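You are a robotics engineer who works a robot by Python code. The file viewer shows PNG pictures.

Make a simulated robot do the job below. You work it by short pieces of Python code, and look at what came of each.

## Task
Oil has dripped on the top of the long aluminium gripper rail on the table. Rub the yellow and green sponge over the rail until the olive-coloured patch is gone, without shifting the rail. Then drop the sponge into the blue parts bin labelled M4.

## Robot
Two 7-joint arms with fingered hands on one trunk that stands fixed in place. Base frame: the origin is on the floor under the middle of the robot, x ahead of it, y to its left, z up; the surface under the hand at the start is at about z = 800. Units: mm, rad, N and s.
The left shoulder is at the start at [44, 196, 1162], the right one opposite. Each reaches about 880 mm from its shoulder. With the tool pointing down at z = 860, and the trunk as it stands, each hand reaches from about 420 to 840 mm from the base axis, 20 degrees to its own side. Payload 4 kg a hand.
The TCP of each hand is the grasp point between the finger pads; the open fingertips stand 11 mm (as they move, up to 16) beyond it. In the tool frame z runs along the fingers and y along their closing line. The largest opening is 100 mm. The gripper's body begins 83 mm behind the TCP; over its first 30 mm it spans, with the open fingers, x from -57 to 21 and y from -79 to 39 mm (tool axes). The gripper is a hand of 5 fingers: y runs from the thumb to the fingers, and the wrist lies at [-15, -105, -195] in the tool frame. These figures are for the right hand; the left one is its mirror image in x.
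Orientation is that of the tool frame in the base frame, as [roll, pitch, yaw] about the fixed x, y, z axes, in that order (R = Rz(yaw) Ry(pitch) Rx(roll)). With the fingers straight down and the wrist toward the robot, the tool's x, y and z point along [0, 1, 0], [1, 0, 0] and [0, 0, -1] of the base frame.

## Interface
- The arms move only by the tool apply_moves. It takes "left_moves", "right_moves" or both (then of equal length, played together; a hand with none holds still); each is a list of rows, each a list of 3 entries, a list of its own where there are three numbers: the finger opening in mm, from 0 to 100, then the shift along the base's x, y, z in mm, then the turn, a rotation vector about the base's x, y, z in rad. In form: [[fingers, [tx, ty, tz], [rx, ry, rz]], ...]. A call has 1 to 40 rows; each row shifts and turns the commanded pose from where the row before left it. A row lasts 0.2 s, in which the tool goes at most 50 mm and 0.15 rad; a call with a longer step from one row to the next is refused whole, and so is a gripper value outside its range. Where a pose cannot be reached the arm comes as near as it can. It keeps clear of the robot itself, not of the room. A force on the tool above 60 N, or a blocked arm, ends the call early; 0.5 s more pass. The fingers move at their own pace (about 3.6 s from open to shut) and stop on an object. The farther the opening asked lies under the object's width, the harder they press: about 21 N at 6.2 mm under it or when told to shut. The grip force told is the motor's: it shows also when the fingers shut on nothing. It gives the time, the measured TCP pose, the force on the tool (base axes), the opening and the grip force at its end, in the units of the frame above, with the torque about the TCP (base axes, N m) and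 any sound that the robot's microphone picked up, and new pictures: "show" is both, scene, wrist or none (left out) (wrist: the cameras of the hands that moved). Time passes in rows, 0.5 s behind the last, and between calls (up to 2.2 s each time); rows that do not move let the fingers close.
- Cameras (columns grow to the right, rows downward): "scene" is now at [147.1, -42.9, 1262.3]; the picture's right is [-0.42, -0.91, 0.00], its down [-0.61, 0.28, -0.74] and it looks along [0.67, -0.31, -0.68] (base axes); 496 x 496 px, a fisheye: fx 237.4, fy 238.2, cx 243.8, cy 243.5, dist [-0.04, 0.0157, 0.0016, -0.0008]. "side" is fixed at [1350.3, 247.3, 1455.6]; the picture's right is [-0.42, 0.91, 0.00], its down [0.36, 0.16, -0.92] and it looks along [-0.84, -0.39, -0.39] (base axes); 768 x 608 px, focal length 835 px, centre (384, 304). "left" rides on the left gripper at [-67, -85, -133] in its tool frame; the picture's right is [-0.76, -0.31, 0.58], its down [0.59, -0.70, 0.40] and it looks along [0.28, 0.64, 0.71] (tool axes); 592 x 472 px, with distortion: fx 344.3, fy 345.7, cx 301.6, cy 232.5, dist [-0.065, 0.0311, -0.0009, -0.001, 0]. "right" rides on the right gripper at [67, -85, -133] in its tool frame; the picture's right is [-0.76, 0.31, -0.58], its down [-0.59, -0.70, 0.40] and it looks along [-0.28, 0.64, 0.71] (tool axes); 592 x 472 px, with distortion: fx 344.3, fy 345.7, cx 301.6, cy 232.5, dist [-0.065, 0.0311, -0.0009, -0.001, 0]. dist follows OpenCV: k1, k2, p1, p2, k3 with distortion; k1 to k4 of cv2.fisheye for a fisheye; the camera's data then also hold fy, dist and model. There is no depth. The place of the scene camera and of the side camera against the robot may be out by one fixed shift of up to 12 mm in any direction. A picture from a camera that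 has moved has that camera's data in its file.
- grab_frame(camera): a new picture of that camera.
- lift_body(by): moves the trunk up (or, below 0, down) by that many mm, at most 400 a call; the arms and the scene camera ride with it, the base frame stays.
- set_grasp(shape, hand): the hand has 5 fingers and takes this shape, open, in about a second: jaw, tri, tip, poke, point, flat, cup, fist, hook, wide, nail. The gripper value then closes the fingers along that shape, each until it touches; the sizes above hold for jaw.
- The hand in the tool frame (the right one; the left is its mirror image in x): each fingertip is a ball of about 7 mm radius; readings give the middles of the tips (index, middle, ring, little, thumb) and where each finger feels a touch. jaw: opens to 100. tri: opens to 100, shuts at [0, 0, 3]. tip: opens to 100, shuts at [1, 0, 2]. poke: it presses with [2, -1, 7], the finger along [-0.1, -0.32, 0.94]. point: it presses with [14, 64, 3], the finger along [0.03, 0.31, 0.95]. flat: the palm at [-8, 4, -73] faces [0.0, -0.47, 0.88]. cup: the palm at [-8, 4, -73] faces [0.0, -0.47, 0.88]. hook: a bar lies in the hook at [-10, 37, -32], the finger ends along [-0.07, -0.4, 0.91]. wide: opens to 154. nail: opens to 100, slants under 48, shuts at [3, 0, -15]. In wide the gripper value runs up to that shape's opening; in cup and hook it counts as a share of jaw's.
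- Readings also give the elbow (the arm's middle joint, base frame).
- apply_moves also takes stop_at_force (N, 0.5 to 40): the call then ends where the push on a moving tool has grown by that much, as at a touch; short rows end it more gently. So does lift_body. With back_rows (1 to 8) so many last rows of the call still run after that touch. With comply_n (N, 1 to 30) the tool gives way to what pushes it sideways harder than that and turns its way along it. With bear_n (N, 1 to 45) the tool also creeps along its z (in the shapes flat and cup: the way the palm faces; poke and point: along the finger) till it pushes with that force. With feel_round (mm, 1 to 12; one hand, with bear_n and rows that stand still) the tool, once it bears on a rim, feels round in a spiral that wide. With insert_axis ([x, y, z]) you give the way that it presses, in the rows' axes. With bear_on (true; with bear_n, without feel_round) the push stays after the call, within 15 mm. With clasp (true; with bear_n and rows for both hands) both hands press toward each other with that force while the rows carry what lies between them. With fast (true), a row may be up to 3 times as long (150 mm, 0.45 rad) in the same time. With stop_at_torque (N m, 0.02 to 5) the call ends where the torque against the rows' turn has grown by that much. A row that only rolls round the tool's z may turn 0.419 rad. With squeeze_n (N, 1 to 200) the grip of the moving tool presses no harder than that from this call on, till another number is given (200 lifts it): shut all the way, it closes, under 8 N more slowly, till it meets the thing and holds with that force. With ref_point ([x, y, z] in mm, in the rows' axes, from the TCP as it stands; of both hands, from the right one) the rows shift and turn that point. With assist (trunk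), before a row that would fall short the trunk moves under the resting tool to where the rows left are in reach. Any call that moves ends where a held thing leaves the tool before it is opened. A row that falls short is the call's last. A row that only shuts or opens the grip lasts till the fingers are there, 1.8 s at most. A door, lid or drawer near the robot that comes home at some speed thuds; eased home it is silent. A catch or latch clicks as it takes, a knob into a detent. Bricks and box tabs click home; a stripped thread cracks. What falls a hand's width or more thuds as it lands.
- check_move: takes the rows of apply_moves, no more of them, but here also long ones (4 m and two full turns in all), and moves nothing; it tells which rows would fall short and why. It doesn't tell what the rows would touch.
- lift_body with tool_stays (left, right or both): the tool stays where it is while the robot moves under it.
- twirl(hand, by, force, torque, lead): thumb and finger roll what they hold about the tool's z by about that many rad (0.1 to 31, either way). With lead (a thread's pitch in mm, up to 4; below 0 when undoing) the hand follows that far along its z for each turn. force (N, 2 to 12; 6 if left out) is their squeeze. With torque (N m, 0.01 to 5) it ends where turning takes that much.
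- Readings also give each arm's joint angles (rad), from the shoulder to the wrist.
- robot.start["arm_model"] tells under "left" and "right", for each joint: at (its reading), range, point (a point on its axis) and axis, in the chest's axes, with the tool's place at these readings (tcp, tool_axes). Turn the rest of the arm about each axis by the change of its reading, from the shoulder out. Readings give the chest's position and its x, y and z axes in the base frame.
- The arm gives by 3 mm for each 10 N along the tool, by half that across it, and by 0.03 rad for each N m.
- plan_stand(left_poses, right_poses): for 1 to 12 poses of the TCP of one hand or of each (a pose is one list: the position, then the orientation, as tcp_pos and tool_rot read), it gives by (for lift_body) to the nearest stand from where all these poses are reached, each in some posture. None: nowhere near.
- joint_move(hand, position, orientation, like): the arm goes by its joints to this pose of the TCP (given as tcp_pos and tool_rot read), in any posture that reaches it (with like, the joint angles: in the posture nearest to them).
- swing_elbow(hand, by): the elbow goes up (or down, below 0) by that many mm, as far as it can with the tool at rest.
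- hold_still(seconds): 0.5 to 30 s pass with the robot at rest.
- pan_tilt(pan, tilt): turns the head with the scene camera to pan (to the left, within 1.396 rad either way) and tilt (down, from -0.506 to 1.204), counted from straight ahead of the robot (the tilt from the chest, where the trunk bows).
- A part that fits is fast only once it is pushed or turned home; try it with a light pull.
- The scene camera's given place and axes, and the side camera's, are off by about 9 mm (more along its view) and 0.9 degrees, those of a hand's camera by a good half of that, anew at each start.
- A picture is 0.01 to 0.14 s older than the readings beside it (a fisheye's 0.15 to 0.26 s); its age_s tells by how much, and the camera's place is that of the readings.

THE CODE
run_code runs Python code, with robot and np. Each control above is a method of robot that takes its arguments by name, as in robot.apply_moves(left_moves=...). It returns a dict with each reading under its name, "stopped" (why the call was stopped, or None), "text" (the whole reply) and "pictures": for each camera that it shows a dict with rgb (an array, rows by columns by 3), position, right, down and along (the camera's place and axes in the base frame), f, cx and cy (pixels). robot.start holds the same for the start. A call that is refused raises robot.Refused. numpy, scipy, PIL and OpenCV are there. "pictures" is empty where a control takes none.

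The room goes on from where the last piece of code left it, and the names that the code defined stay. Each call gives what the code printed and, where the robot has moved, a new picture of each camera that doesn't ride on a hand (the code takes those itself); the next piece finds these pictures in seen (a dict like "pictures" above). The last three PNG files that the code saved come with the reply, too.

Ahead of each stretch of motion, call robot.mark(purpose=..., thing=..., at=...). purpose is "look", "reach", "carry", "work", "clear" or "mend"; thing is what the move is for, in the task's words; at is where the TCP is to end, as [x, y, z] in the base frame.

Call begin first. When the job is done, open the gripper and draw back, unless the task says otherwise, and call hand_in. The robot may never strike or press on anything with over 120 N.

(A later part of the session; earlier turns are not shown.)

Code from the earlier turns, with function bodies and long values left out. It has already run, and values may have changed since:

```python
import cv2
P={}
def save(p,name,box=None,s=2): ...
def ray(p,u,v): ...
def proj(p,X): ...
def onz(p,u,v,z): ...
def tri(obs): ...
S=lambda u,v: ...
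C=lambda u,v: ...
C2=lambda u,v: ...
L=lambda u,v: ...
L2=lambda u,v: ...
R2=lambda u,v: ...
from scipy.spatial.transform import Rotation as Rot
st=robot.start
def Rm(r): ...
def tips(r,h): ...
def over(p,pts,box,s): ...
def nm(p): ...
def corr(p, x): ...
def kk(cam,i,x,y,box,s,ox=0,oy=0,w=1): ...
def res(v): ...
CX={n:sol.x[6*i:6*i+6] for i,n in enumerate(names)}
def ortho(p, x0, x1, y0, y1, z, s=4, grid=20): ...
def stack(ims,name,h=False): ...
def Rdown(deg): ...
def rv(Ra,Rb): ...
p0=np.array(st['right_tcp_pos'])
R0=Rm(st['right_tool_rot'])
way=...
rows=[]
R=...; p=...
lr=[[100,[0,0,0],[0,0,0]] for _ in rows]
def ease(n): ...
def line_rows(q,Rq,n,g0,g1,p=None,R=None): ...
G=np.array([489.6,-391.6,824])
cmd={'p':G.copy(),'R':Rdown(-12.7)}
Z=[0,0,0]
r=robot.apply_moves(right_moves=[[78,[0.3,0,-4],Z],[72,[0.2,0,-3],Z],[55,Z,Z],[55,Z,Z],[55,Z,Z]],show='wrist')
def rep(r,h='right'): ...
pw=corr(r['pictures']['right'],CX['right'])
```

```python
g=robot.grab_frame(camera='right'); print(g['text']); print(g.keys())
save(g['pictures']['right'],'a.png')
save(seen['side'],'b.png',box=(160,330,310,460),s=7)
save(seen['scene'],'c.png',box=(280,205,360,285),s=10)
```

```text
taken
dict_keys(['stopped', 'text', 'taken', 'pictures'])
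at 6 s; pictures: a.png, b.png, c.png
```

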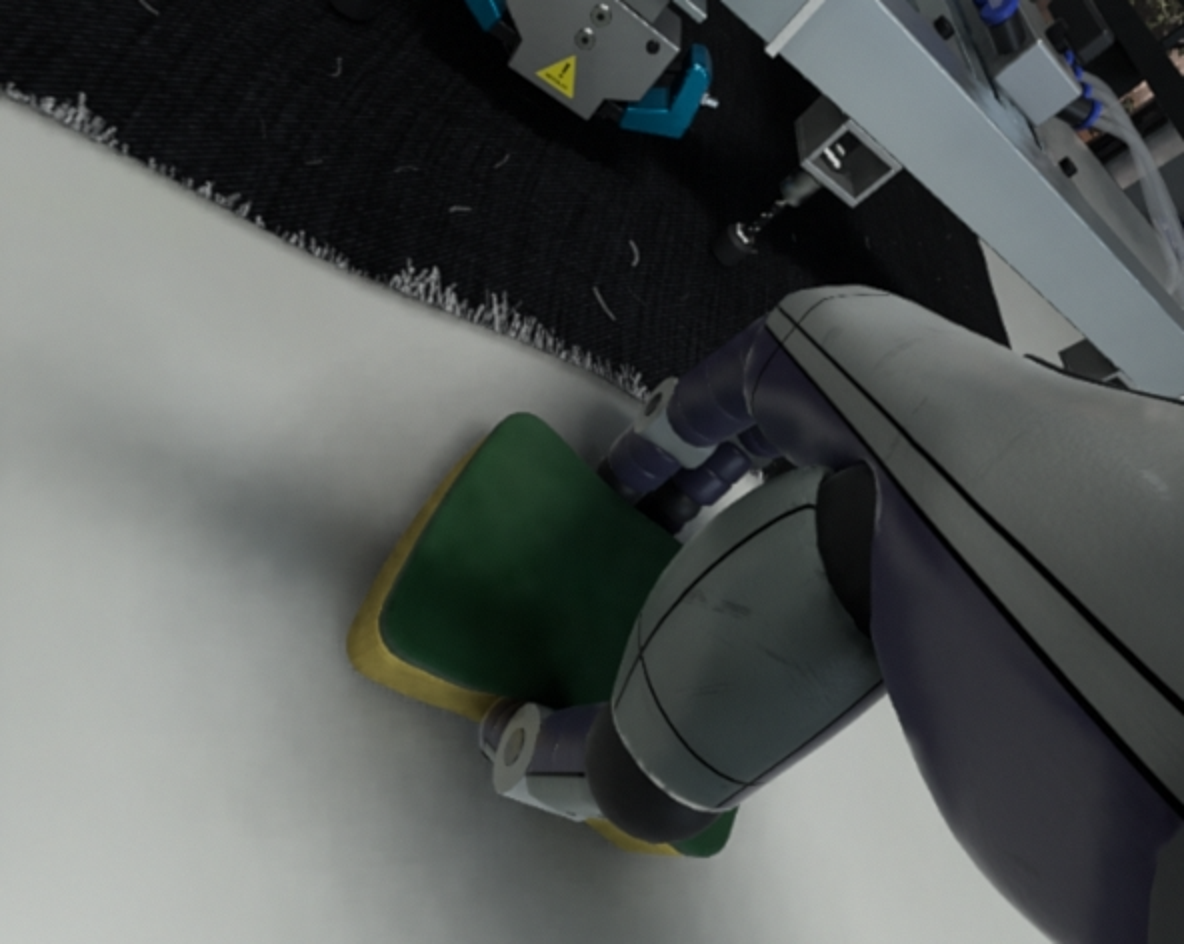

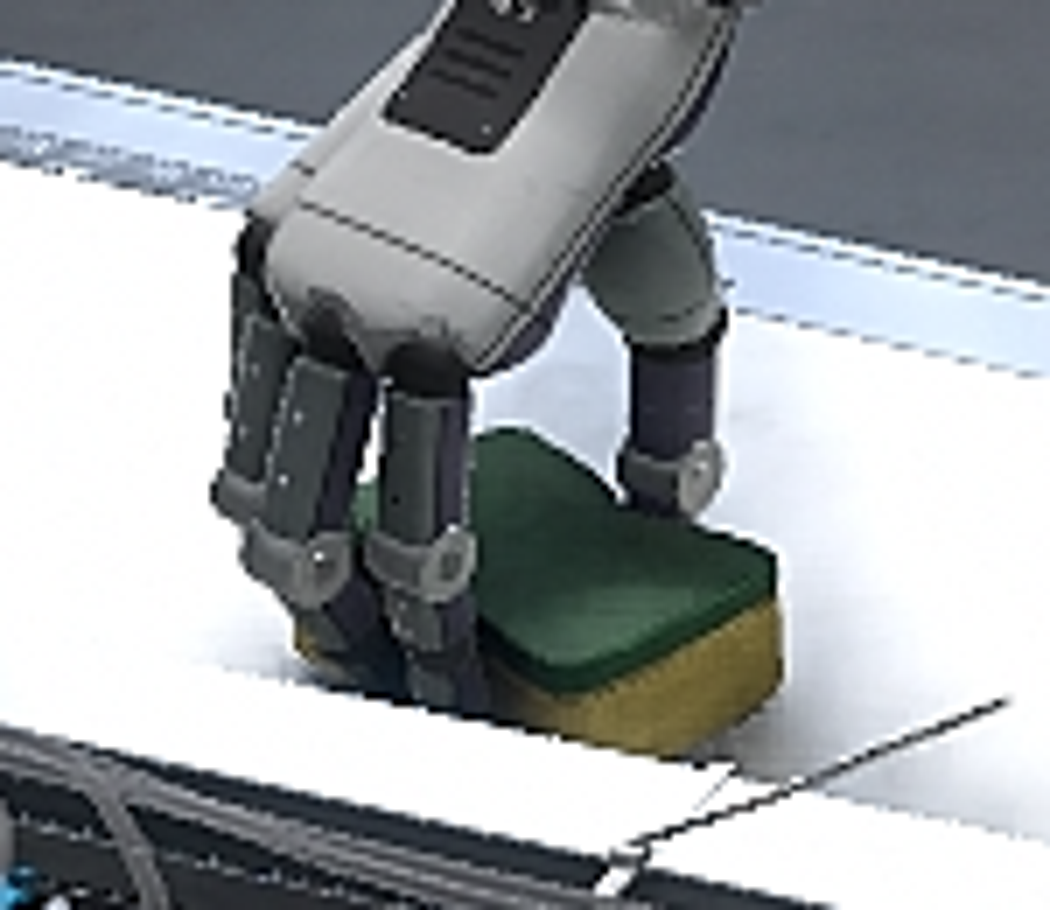

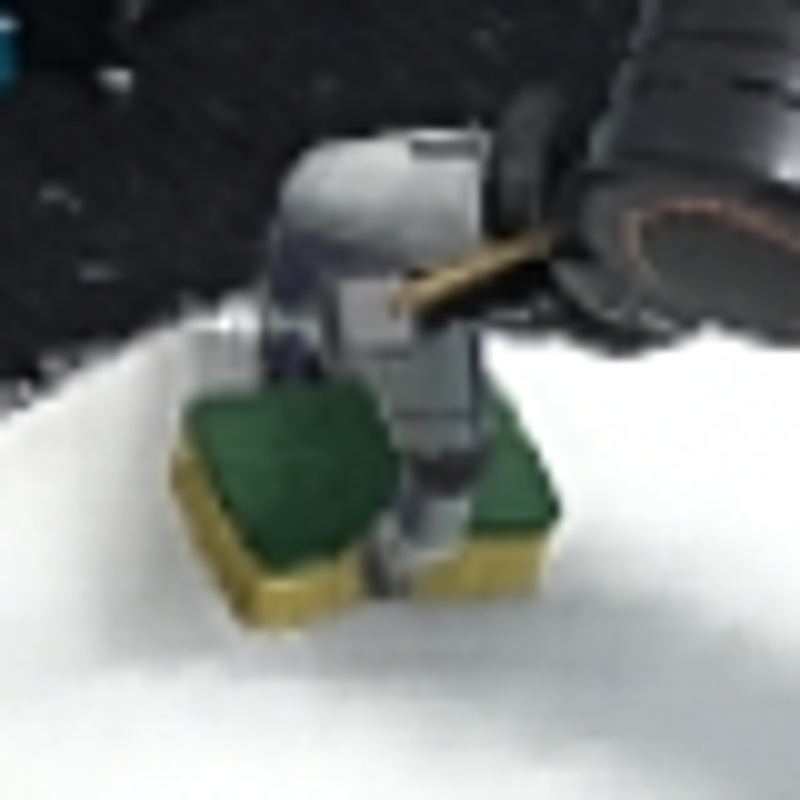

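```python
r=robot.apply_moves(right_moves=[[38,Z,Z],[38,Z,Z]],squeeze_n=14,show='wrist')
rep(r); print(tips(r,'right'))
rg=r
pw=corr(r['pictures']['right'],CX['right']); pw_grasp=pw
save(pw,'a.png'); ortho(pw,430,550,-460,-335,830.5).save('b.png')
save(robot.grab_frame(camera='side')['pictures']['side'],'c.png',box=(160,330,310,460),s=7)
```

```text
stopped None
clock: 6.7
right_tcp_pos: [488.7, -391.1, 819.1]
right_tool_rot: [-3.14, 0.001, 1.35]
right_force: [-0.6, 0.2, 1.0]
right_mean force: [0.52, -0.09, 0.23]
right_torque: [0.0, 0.01, -0.01]
right_gripper_width: 33.0
right_grasp_force: 2.7
right_shape: jaw
right_fingertips: [[4.8, 21.6, 3.6], [-10.9, 22.9, 3.4], [-27.4, 21.7, 0.5], [-44.1, 19.7, -10.6], [2.0, -28.2, 2.9]]
right_joint angles: [0.316, 1.257, -0.482, 1.977, 0.7, -1.044, 0.909]
right_elbow: [97.3, -517.2, 1055.0]
right joints allow a turn about the tool's z of: [2.269, -3.491]
[[ 510.82 -391.15  815.46]
 [ 508.65 -406.75  815.67]
 [ 503.87 -422.59  818.59]
 [ 498.28 -438.44  829.71]
 [ 461.62 -382.97  816.24]]
at 7 s; pictures: scene, side, a.png, b.png, c.png
```

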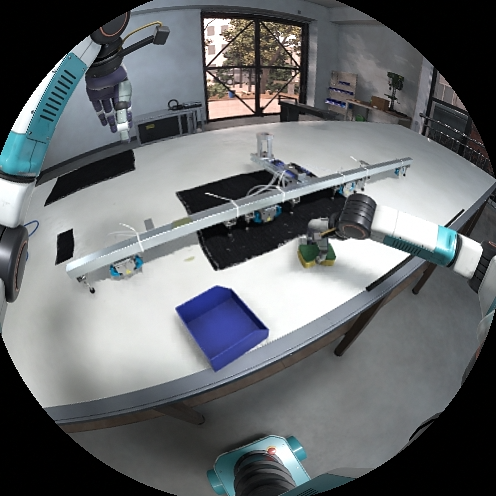

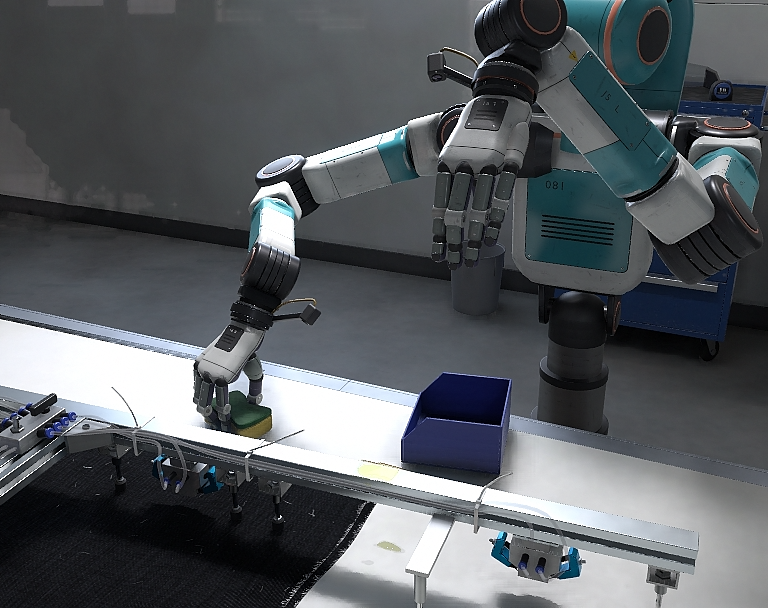

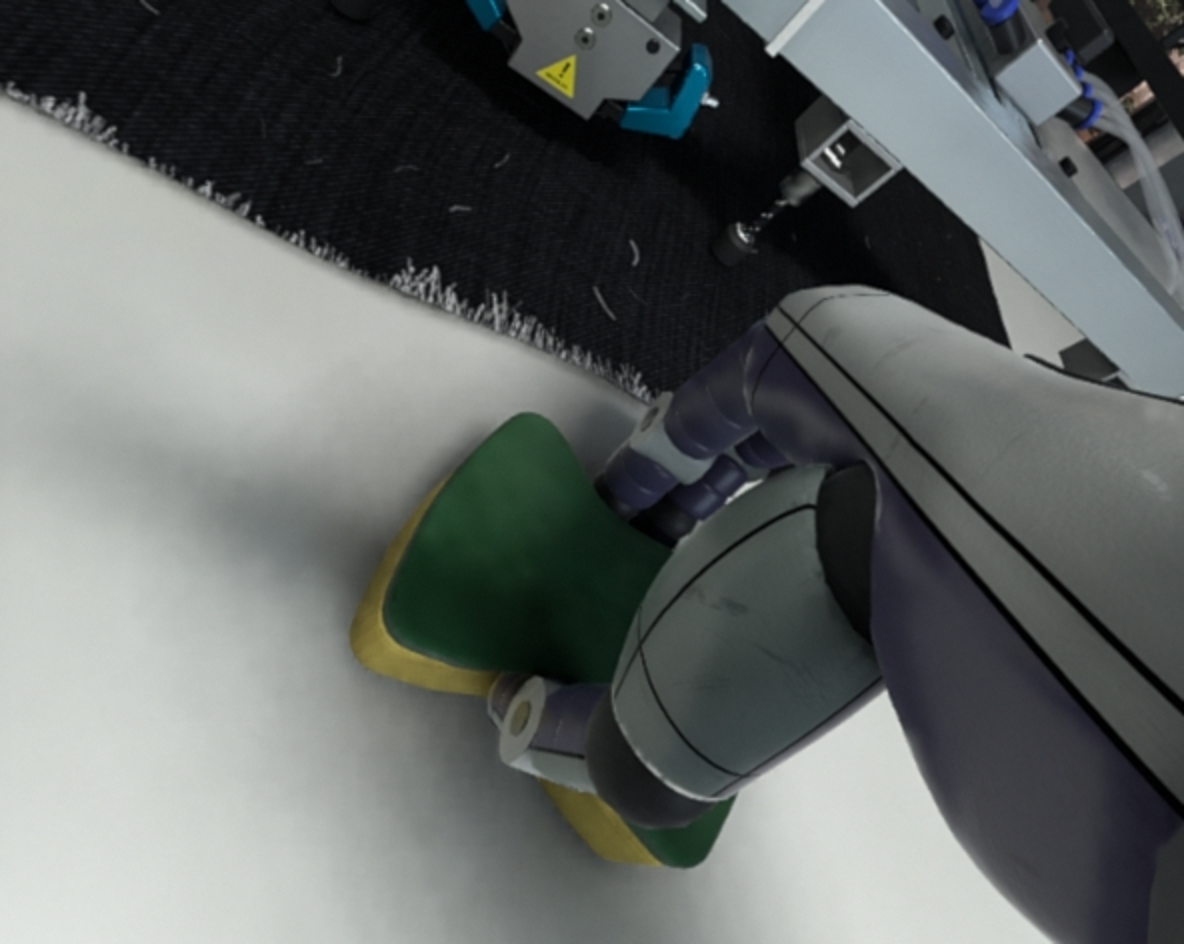

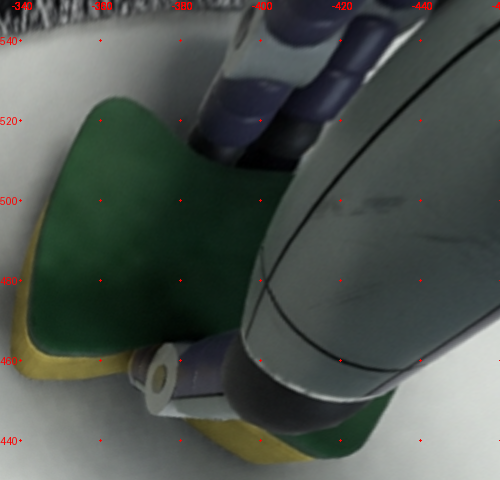

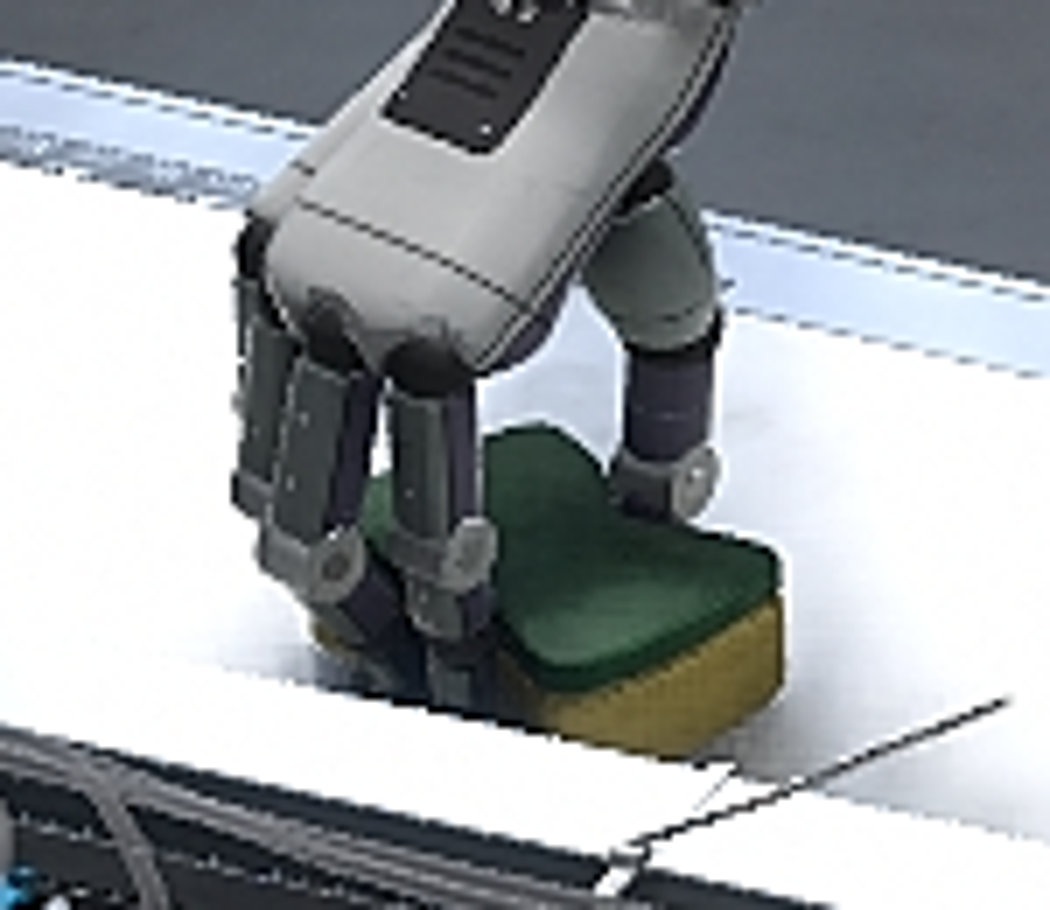

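```python
def bez_rows(ctrl,Rq,n,g0,g1):
    from math import comb
    c=np.array([cmd['p']]+list(ctrl),float);m=len(c)-1
    t=np.linspace(0,1,400)[:,None]
    B=sum(comb(m,i)*t**i*(1-t)**(m-i)*c[i] for i in range(m+1))
    Ls=np.r_[0,np.cumsum(np.linalg.norm(np.diff(B,axis=0),axis=1))]
    s=ease(n);pts=np.stack([np.interp(s*Ls[-1],Ls,B[:,k]) for k in range(3)],1);w=rv(cmd['R'],Rq)
    return [[float(g0+(g1-g0)*s[i+1]),(pts[i+1]-pts[i]).tolist(),(w*(s[i+1]-s[i])).tolist()] for i in range(n)],pts
A=np.array([655.5,-76,944])
rows,pts=bez_rows([[490,-392,985],[520,-160,985],[650,-65,1020],A],Rdown(4),17,38,38)
print(pts, max(np.linalg.norm(x[1]) for x in rows))
s=ease(9); lrows=[[100,(np.array([-30,170,0])*(s[i+1]-s[i])).tolist(),Z] for i in range(9)]+[[100,Z,Z]]*8
c=robot.check_move(right_moves=rows,left_moves=lrows);print(c['text'])
if 'fall short' not in c['text']:
    robot.mark(purpose='carry',thing='yellow and green sponge',at=A.tolist())
    r=robot.apply_moves(right_moves=rows,left_moves=lrows,show='wrist'); print(r['stopped'],r['text'])
    cmd={'p':A.copy(),'R':Rdown(4)}
    pw=corr(r['pictures']['right'],CX['right']); save(pw,'a.png'); save(r['pictures']['left'],'b.png')
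    save(robot.grab_frame(camera='side')['pictures']['side'],'c.png',box=(280,370,480,530),s=6)
```

```text
[[ 490.1  -391.6   817.  ]
 [ 490.11 -391.54  821.71]
 [ 490.24 -390.58  835.03]
 [ 490.85 -386.55  855.46]
 [ 492.65 -376.38  880.55]
 [ 496.55 -357.74  906.65]
 [ 503.26 -330.88  930.2 ]
 [ 513.03 -298.14  949.55]
 [ 525.77 -262.18  964.58]
 [ 541.24 -225.21  975.73]
 [ 559.06 -189.07  983.38]
 [ 578.71 -155.32  987.7 ]
 [ 599.44 -125.42  988.5 ]
 [ 620.16 -100.83  985.08]
 [ 638.83  -83.49  976.  ]
 [ 651.05  -75.89  961.32]
 [ 654.97  -75.46  948.65]
 [ 655.5   -76.    944.  ]] 41.59352541016676
every row is in reach
left fingertips at the last pose, as now bent (base frame): [[631.0, 159.0, 1187.0], [633.0, 176.0, 1183.0], [634.0, 193.0, 1187.0], [629.0, 208.0, 1208.0], [518.0, 165.0, 1184.0]]
right fingertips at the last pose, as now bent (base frame): [[676.0, -69.0, 941.0], [678.0, -85.0, 941.0], [675.0, -103.0, 944.0], [676.0, -117.0, 956.0], [624.0, -77.0, 942.0]]
None clock: 11.6
left_tcp_pos: [576.0, 166.7, 1187.8]
left_tool_rot: [-3.14, -0.001, 1.571]
left_force: [-0.3, 0.0, -0.2]
left_torque: [-0.02, -0.02, -0.03]
left_gripper_width: 99.8
left_grasp_force: 0.0
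left_shape: jaw
left_fingertips: [[-6.0, 55.1, 0.3], [11.1, 57.3, 4.0], [28.6, 58.2, -0.2], [42.8, 53.1, -21.3], [0.2, -57.3, 2.7]]
left_joint angles: [1.735, 0.696, -1.019, 1.707, 1.169, -1.78, 0.848]
left_elbow: [321.7, 394.5, 1200.4]
right_tcp_pos: [654.4, -77.7, 944.8]
right_tool_rot: [3.14, -0.003, 1.638]
right_force: [-0.6, 0.4, -0.4]
right_torque: [-0.01, 0.0, -0.05]
right_gripper_width: 35.0
right_grasp_force: 0.0
right_shape: jaw
right_fingertips: [[6.6, 23.1, 4.0], [-10.5, 24.1, 3.8], [-28.0, 18.8, 0.5], [-42.2, 17.2, -10.8], [1.8, -35.5, 3.5]]
right_joint angles: [1.147, 0.4, -0.867, 1.55, 0.602, -1.517, 0.716]
right_elbow: [335.9, -310.6, 1023.1]
left joints allow a turn about the tool's z of: [2.094, -1.92]
right joints allow a turn about the tool's z of: [1.745, -1.745]
trunk travel left (down, up): [-361.0, 386.0]
chest position: [24.9, 1.4, 1164.4]
chest axes: [[0.9968, 0.0, -0.08], [0.0, 1.0, 0.0], [0.08, 0.0, 0.9968]]
head pan, tilt: [-0.435, 0.742]
at 12 s; pictures: scene, side, a.png, b.png, c.png
```

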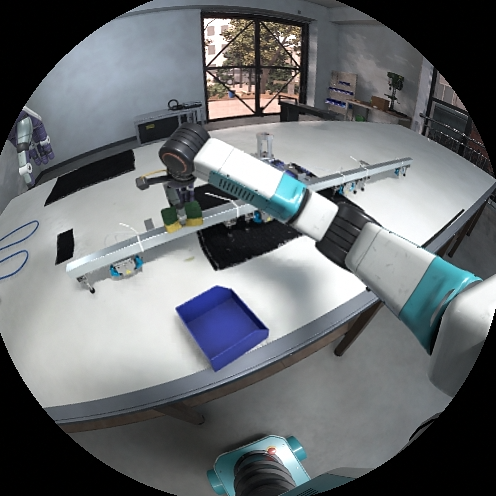

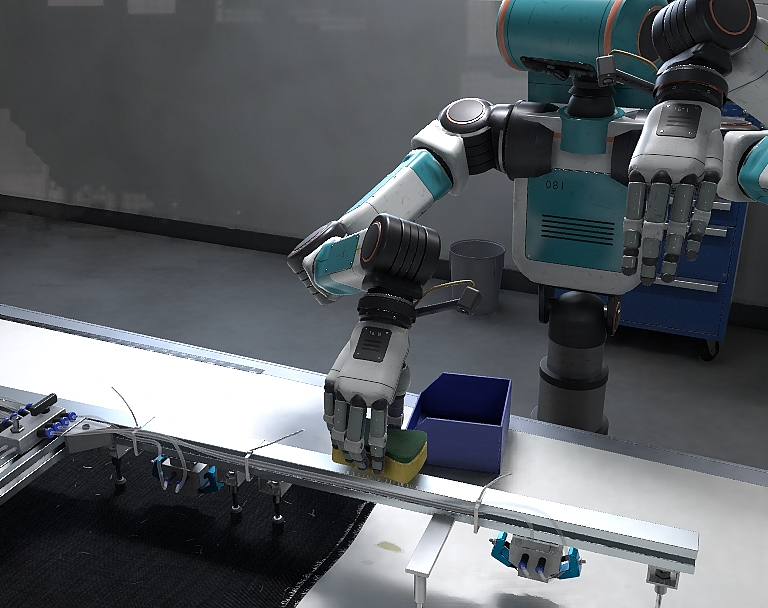

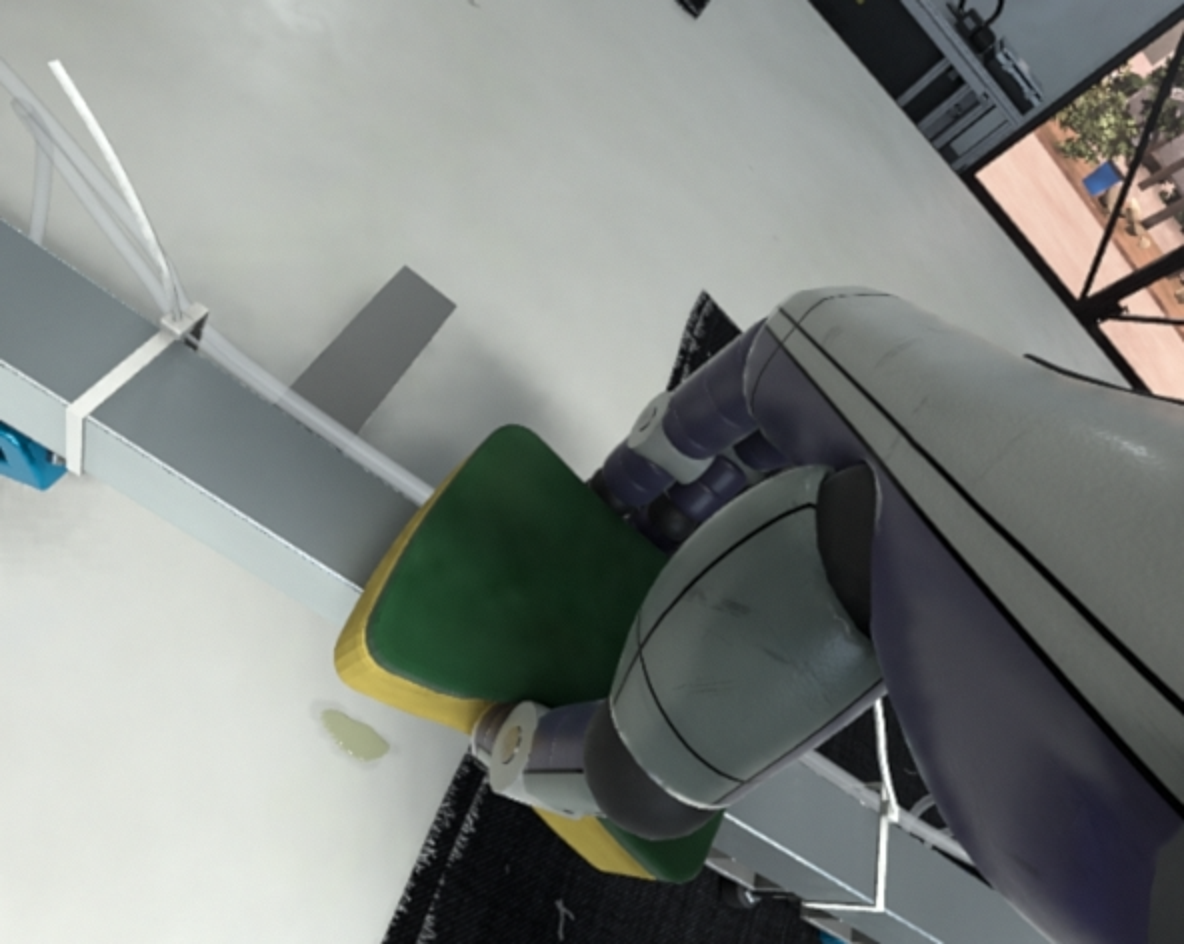

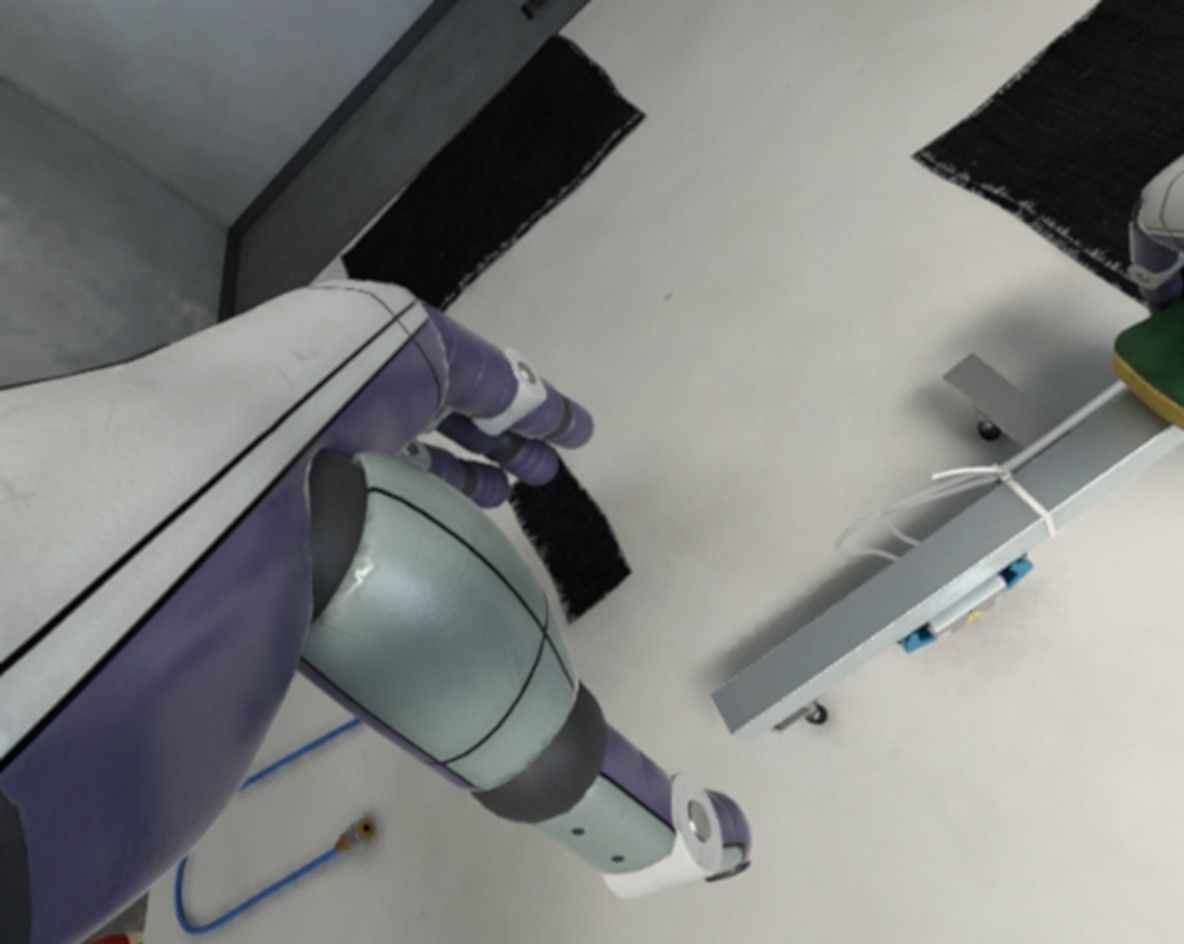

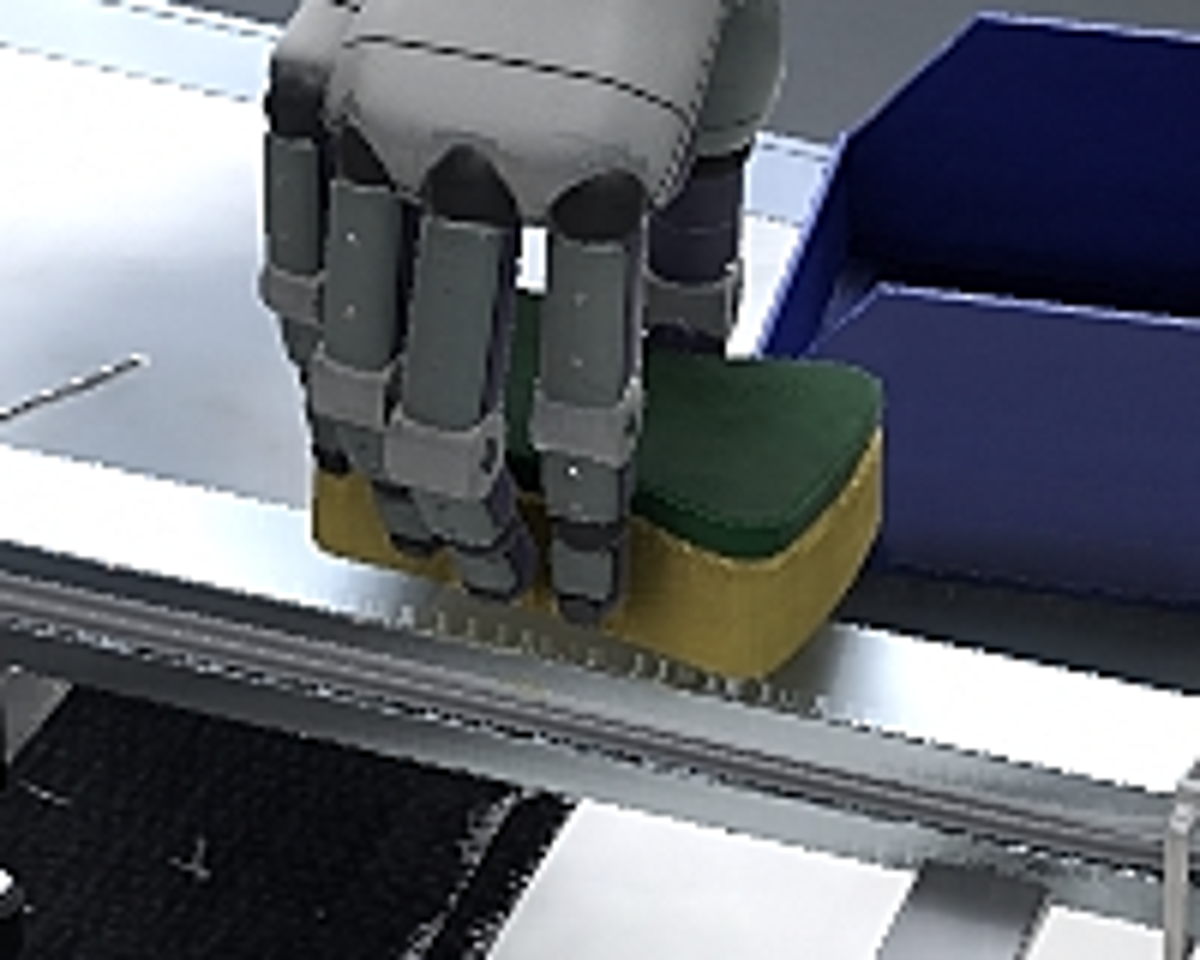

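```python
left_ref=corr(r['pictures']['left'],CX['left'])
robot.mark(purpose='work',thing='olive-coloured patch on the rail',at=[657,-77,928])
rows=[[30,[0.7,0,-4],Z],[30,[0.7,0,-4],Z],[30,[0.6,0,-3],Z],[30,[0,0,-2],Z],[30,[0,0,-2],Z],[30,[0,0,-1.5],Z],[30,Z,Z],[30,Z,Z],[30,Z,Z]]
r=robot.apply_moves(right_moves=rows,stop_at_force=6,show='wrist'); rep(r); print(tips(r,'right'))
pw=corr(r['pictures']['right'],CX['right']); save(pw,'a.png')
ortho(pw,600,700,-160,70,914.5).save('b.png')
save(robot.grab_frame(camera='side')['pictures']['side'],'c.png',box=(280,370,480,530),s=6)
```

```text
stopped None
clock: 13.6
right_tcp_pos: [657.6, -75.8, 932.2]
right_tool_rot: [3.138, -0.003, 1.638]
right_force: [0.9, -0.4, 3.3]
right_mean force: [1.21, -0.07, 3.54]
right_torque: [-0.03, 0.0, 0.02]
right_gripper_width: 30.0
right_grasp_force: 0.7
right_shape: jaw
right_fingertips: [[6.1, 19.3, 4.4], [-11.0, 21.3, 3.8], [-28.6, 16.5, 1.2], [-43.1, 15.8, -10.4], [1.5, -32.5, 3.7]]
right_joint angles: [1.131, 0.391, -0.874, 1.524, 0.585, -1.485, 0.712]
right_elbow: [337.6, -303.6, 1016.2]
right joints allow a turn about the tool's z of: [1.745, -1.745]
[[ 676.46  -68.4   927.89]
 [ 679.6   -85.33  928.44]
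 [ 675.99 -103.22  930.97]
 [ 676.22 -117.78  942.53]
 [ 625.09  -76.47  928.39]]
at 14 s; pictures: scene, side, a.png, b.png, c.png
```

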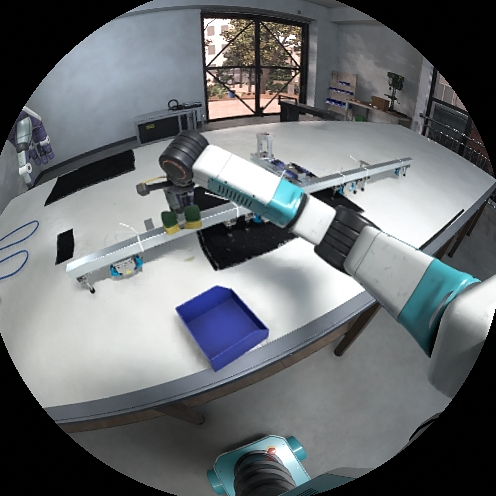

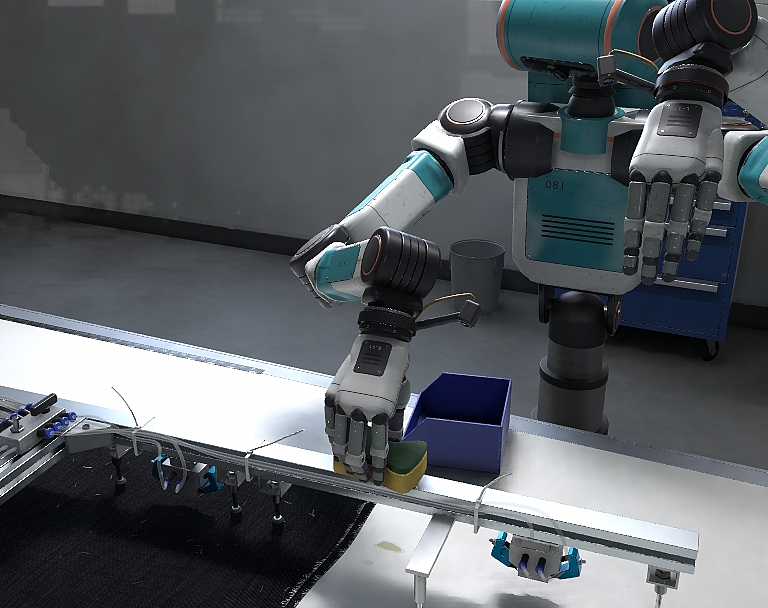

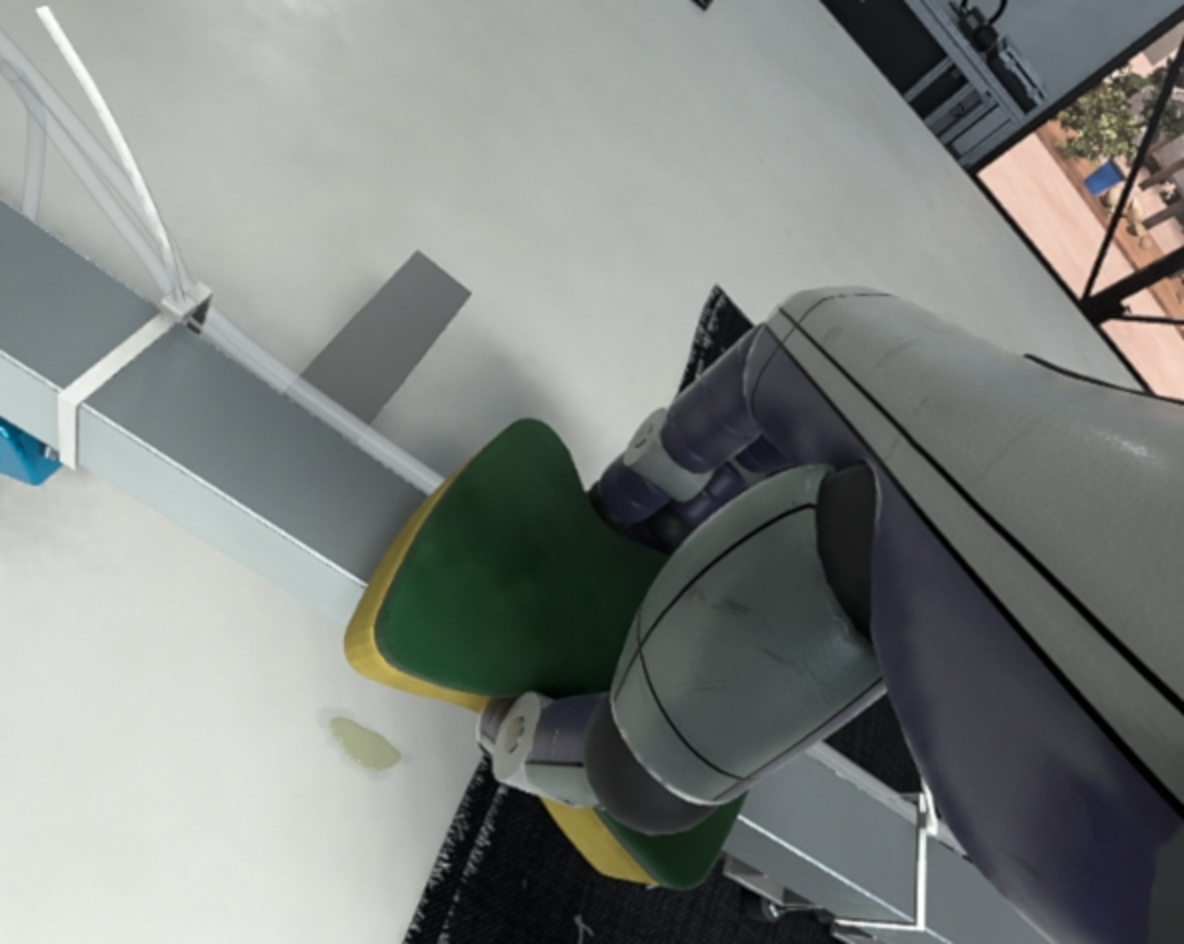

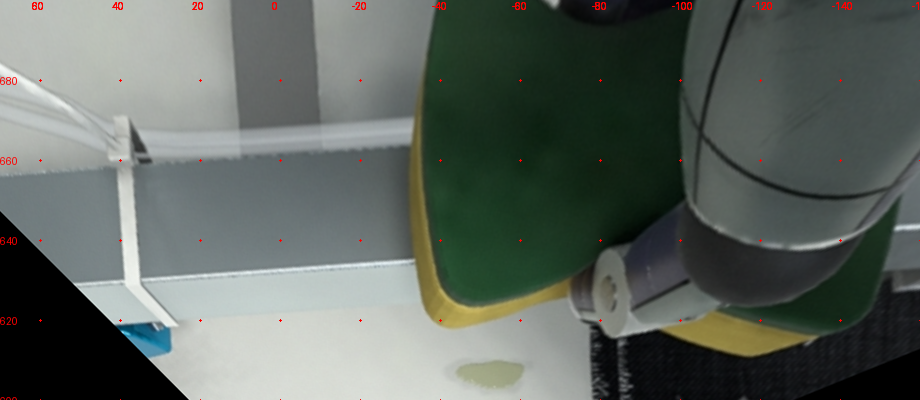

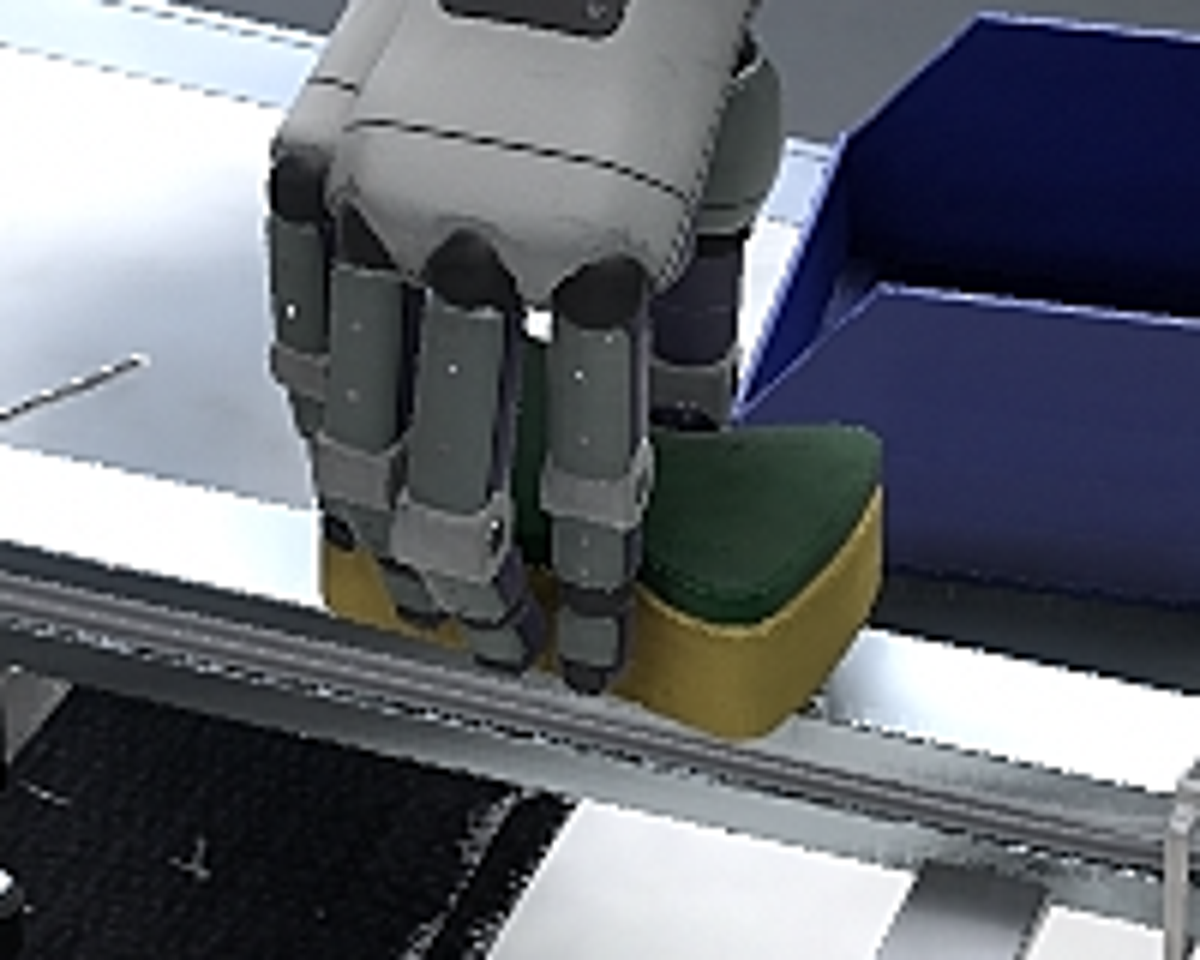

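```python
U=np.array([-np.sin(np.radians(4)),np.cos(np.radians(4)),0])
def strokes(ds,g=30,n=4):
    rows=[]
    for d in ds:
        m=n if abs(d)>35 else 2
        s=(1-np.cos(np.pi*np.arange(m+1)/m))/2
        rows+=[[g,(U*d*(s[i+1]-s[i])).tolist(),Z] for i in range(m)]
    return rows
def rail_shift(img):
    a=cv2.cvtColor(np.array(P['side']['rgb']).astype(np.uint8),cv2.COLOR_RGB2GRAY).astype(np.float32);b=cv2.cvtColor(np.array(img).astype(np.uint8),cv2.COLOR_RGB2GRAY).astype(np.float32)
    out=[]
    for (x0,y0,x1,y1) in [(630,520,710,600),(490,525,590,590),(0,385,90,470)]:
        w=cv2.createHanningWindow((x1-x0,y1-y0),cv2.CV_32F)
        out.append(np.round(cv2.phaseCorrelate(a[y0:y1,x0:x1].copy(),b[y0:y1,x0:x1].copy(),w)[0],2).tolist())
    return out
def look(r):
    global pw,ps,pc
    pw=corr(r['pictures']['right'],CX['right']); save(pw,'a.png')
    ps=corr(robot.grab_frame(camera='side')['pictures']['side'],CX['side']); pc=corr(robot.grab_frame(camera='scene')['pictures']['scene'],CX['scene'])
    stack([ortho(p,610,700,-200,70,914.5) for p in (pc,ps,pw)],'b.png')
    save(ps,'c.png',box=(290,370,500,530),s=6); print('rail shift px',rail_shift(ps['rgb']))
robot.mark(purpose='work',thing='olive-coloured patch on the rail',at=[654.6,-34,931])
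r=robot.apply_moves(right_moves=strokes([-22,56,-56,64]),bear_n=5,show='wrist'); rep(r); print(tips(r,'right')); look(r)
```

```text
stopped None
clock: 16.9
right_tcp_pos: [653.3, -35.5, 928.3]
right_tool_rot: [-3.141, 0.003, 1.637]
right_force: [-0.5, -1.0, 3.9]
right_torque: [-0.03, 0.04, 0.02]
right_gripper_width: 31.5
right_grasp_force: 6.0
right_shape: jaw
right_fingertips: [[5.5, 19.0, 3.9], [-10.6, 20.2, 3.9], [-28.6, 16.5, 1.2], [-43.8, 15.2, -10.6], [0.6, -31.0, 3.4]]
right_joint angles: [1.133, 0.293, -0.888, 1.489, 0.524, -1.517, 0.744]
right_elbow: [347.4, -271.2, 1014.0]
right joints allow a turn about the tool's z of: [1.571, -1.745]
[[671.89 -28.77 924.37]
 [674.16 -44.75 924.42]
 [671.66 -62.95 927.18]
 [671.37 -78.17 939.02]
 [622.33 -36.96 924.92]]
rail shift px [[0.11, 0.87], [0.12, 1.04], [0.85, 0.05]]
at 17 s; pictures: scene, side, a.png, b.png, c.png
```

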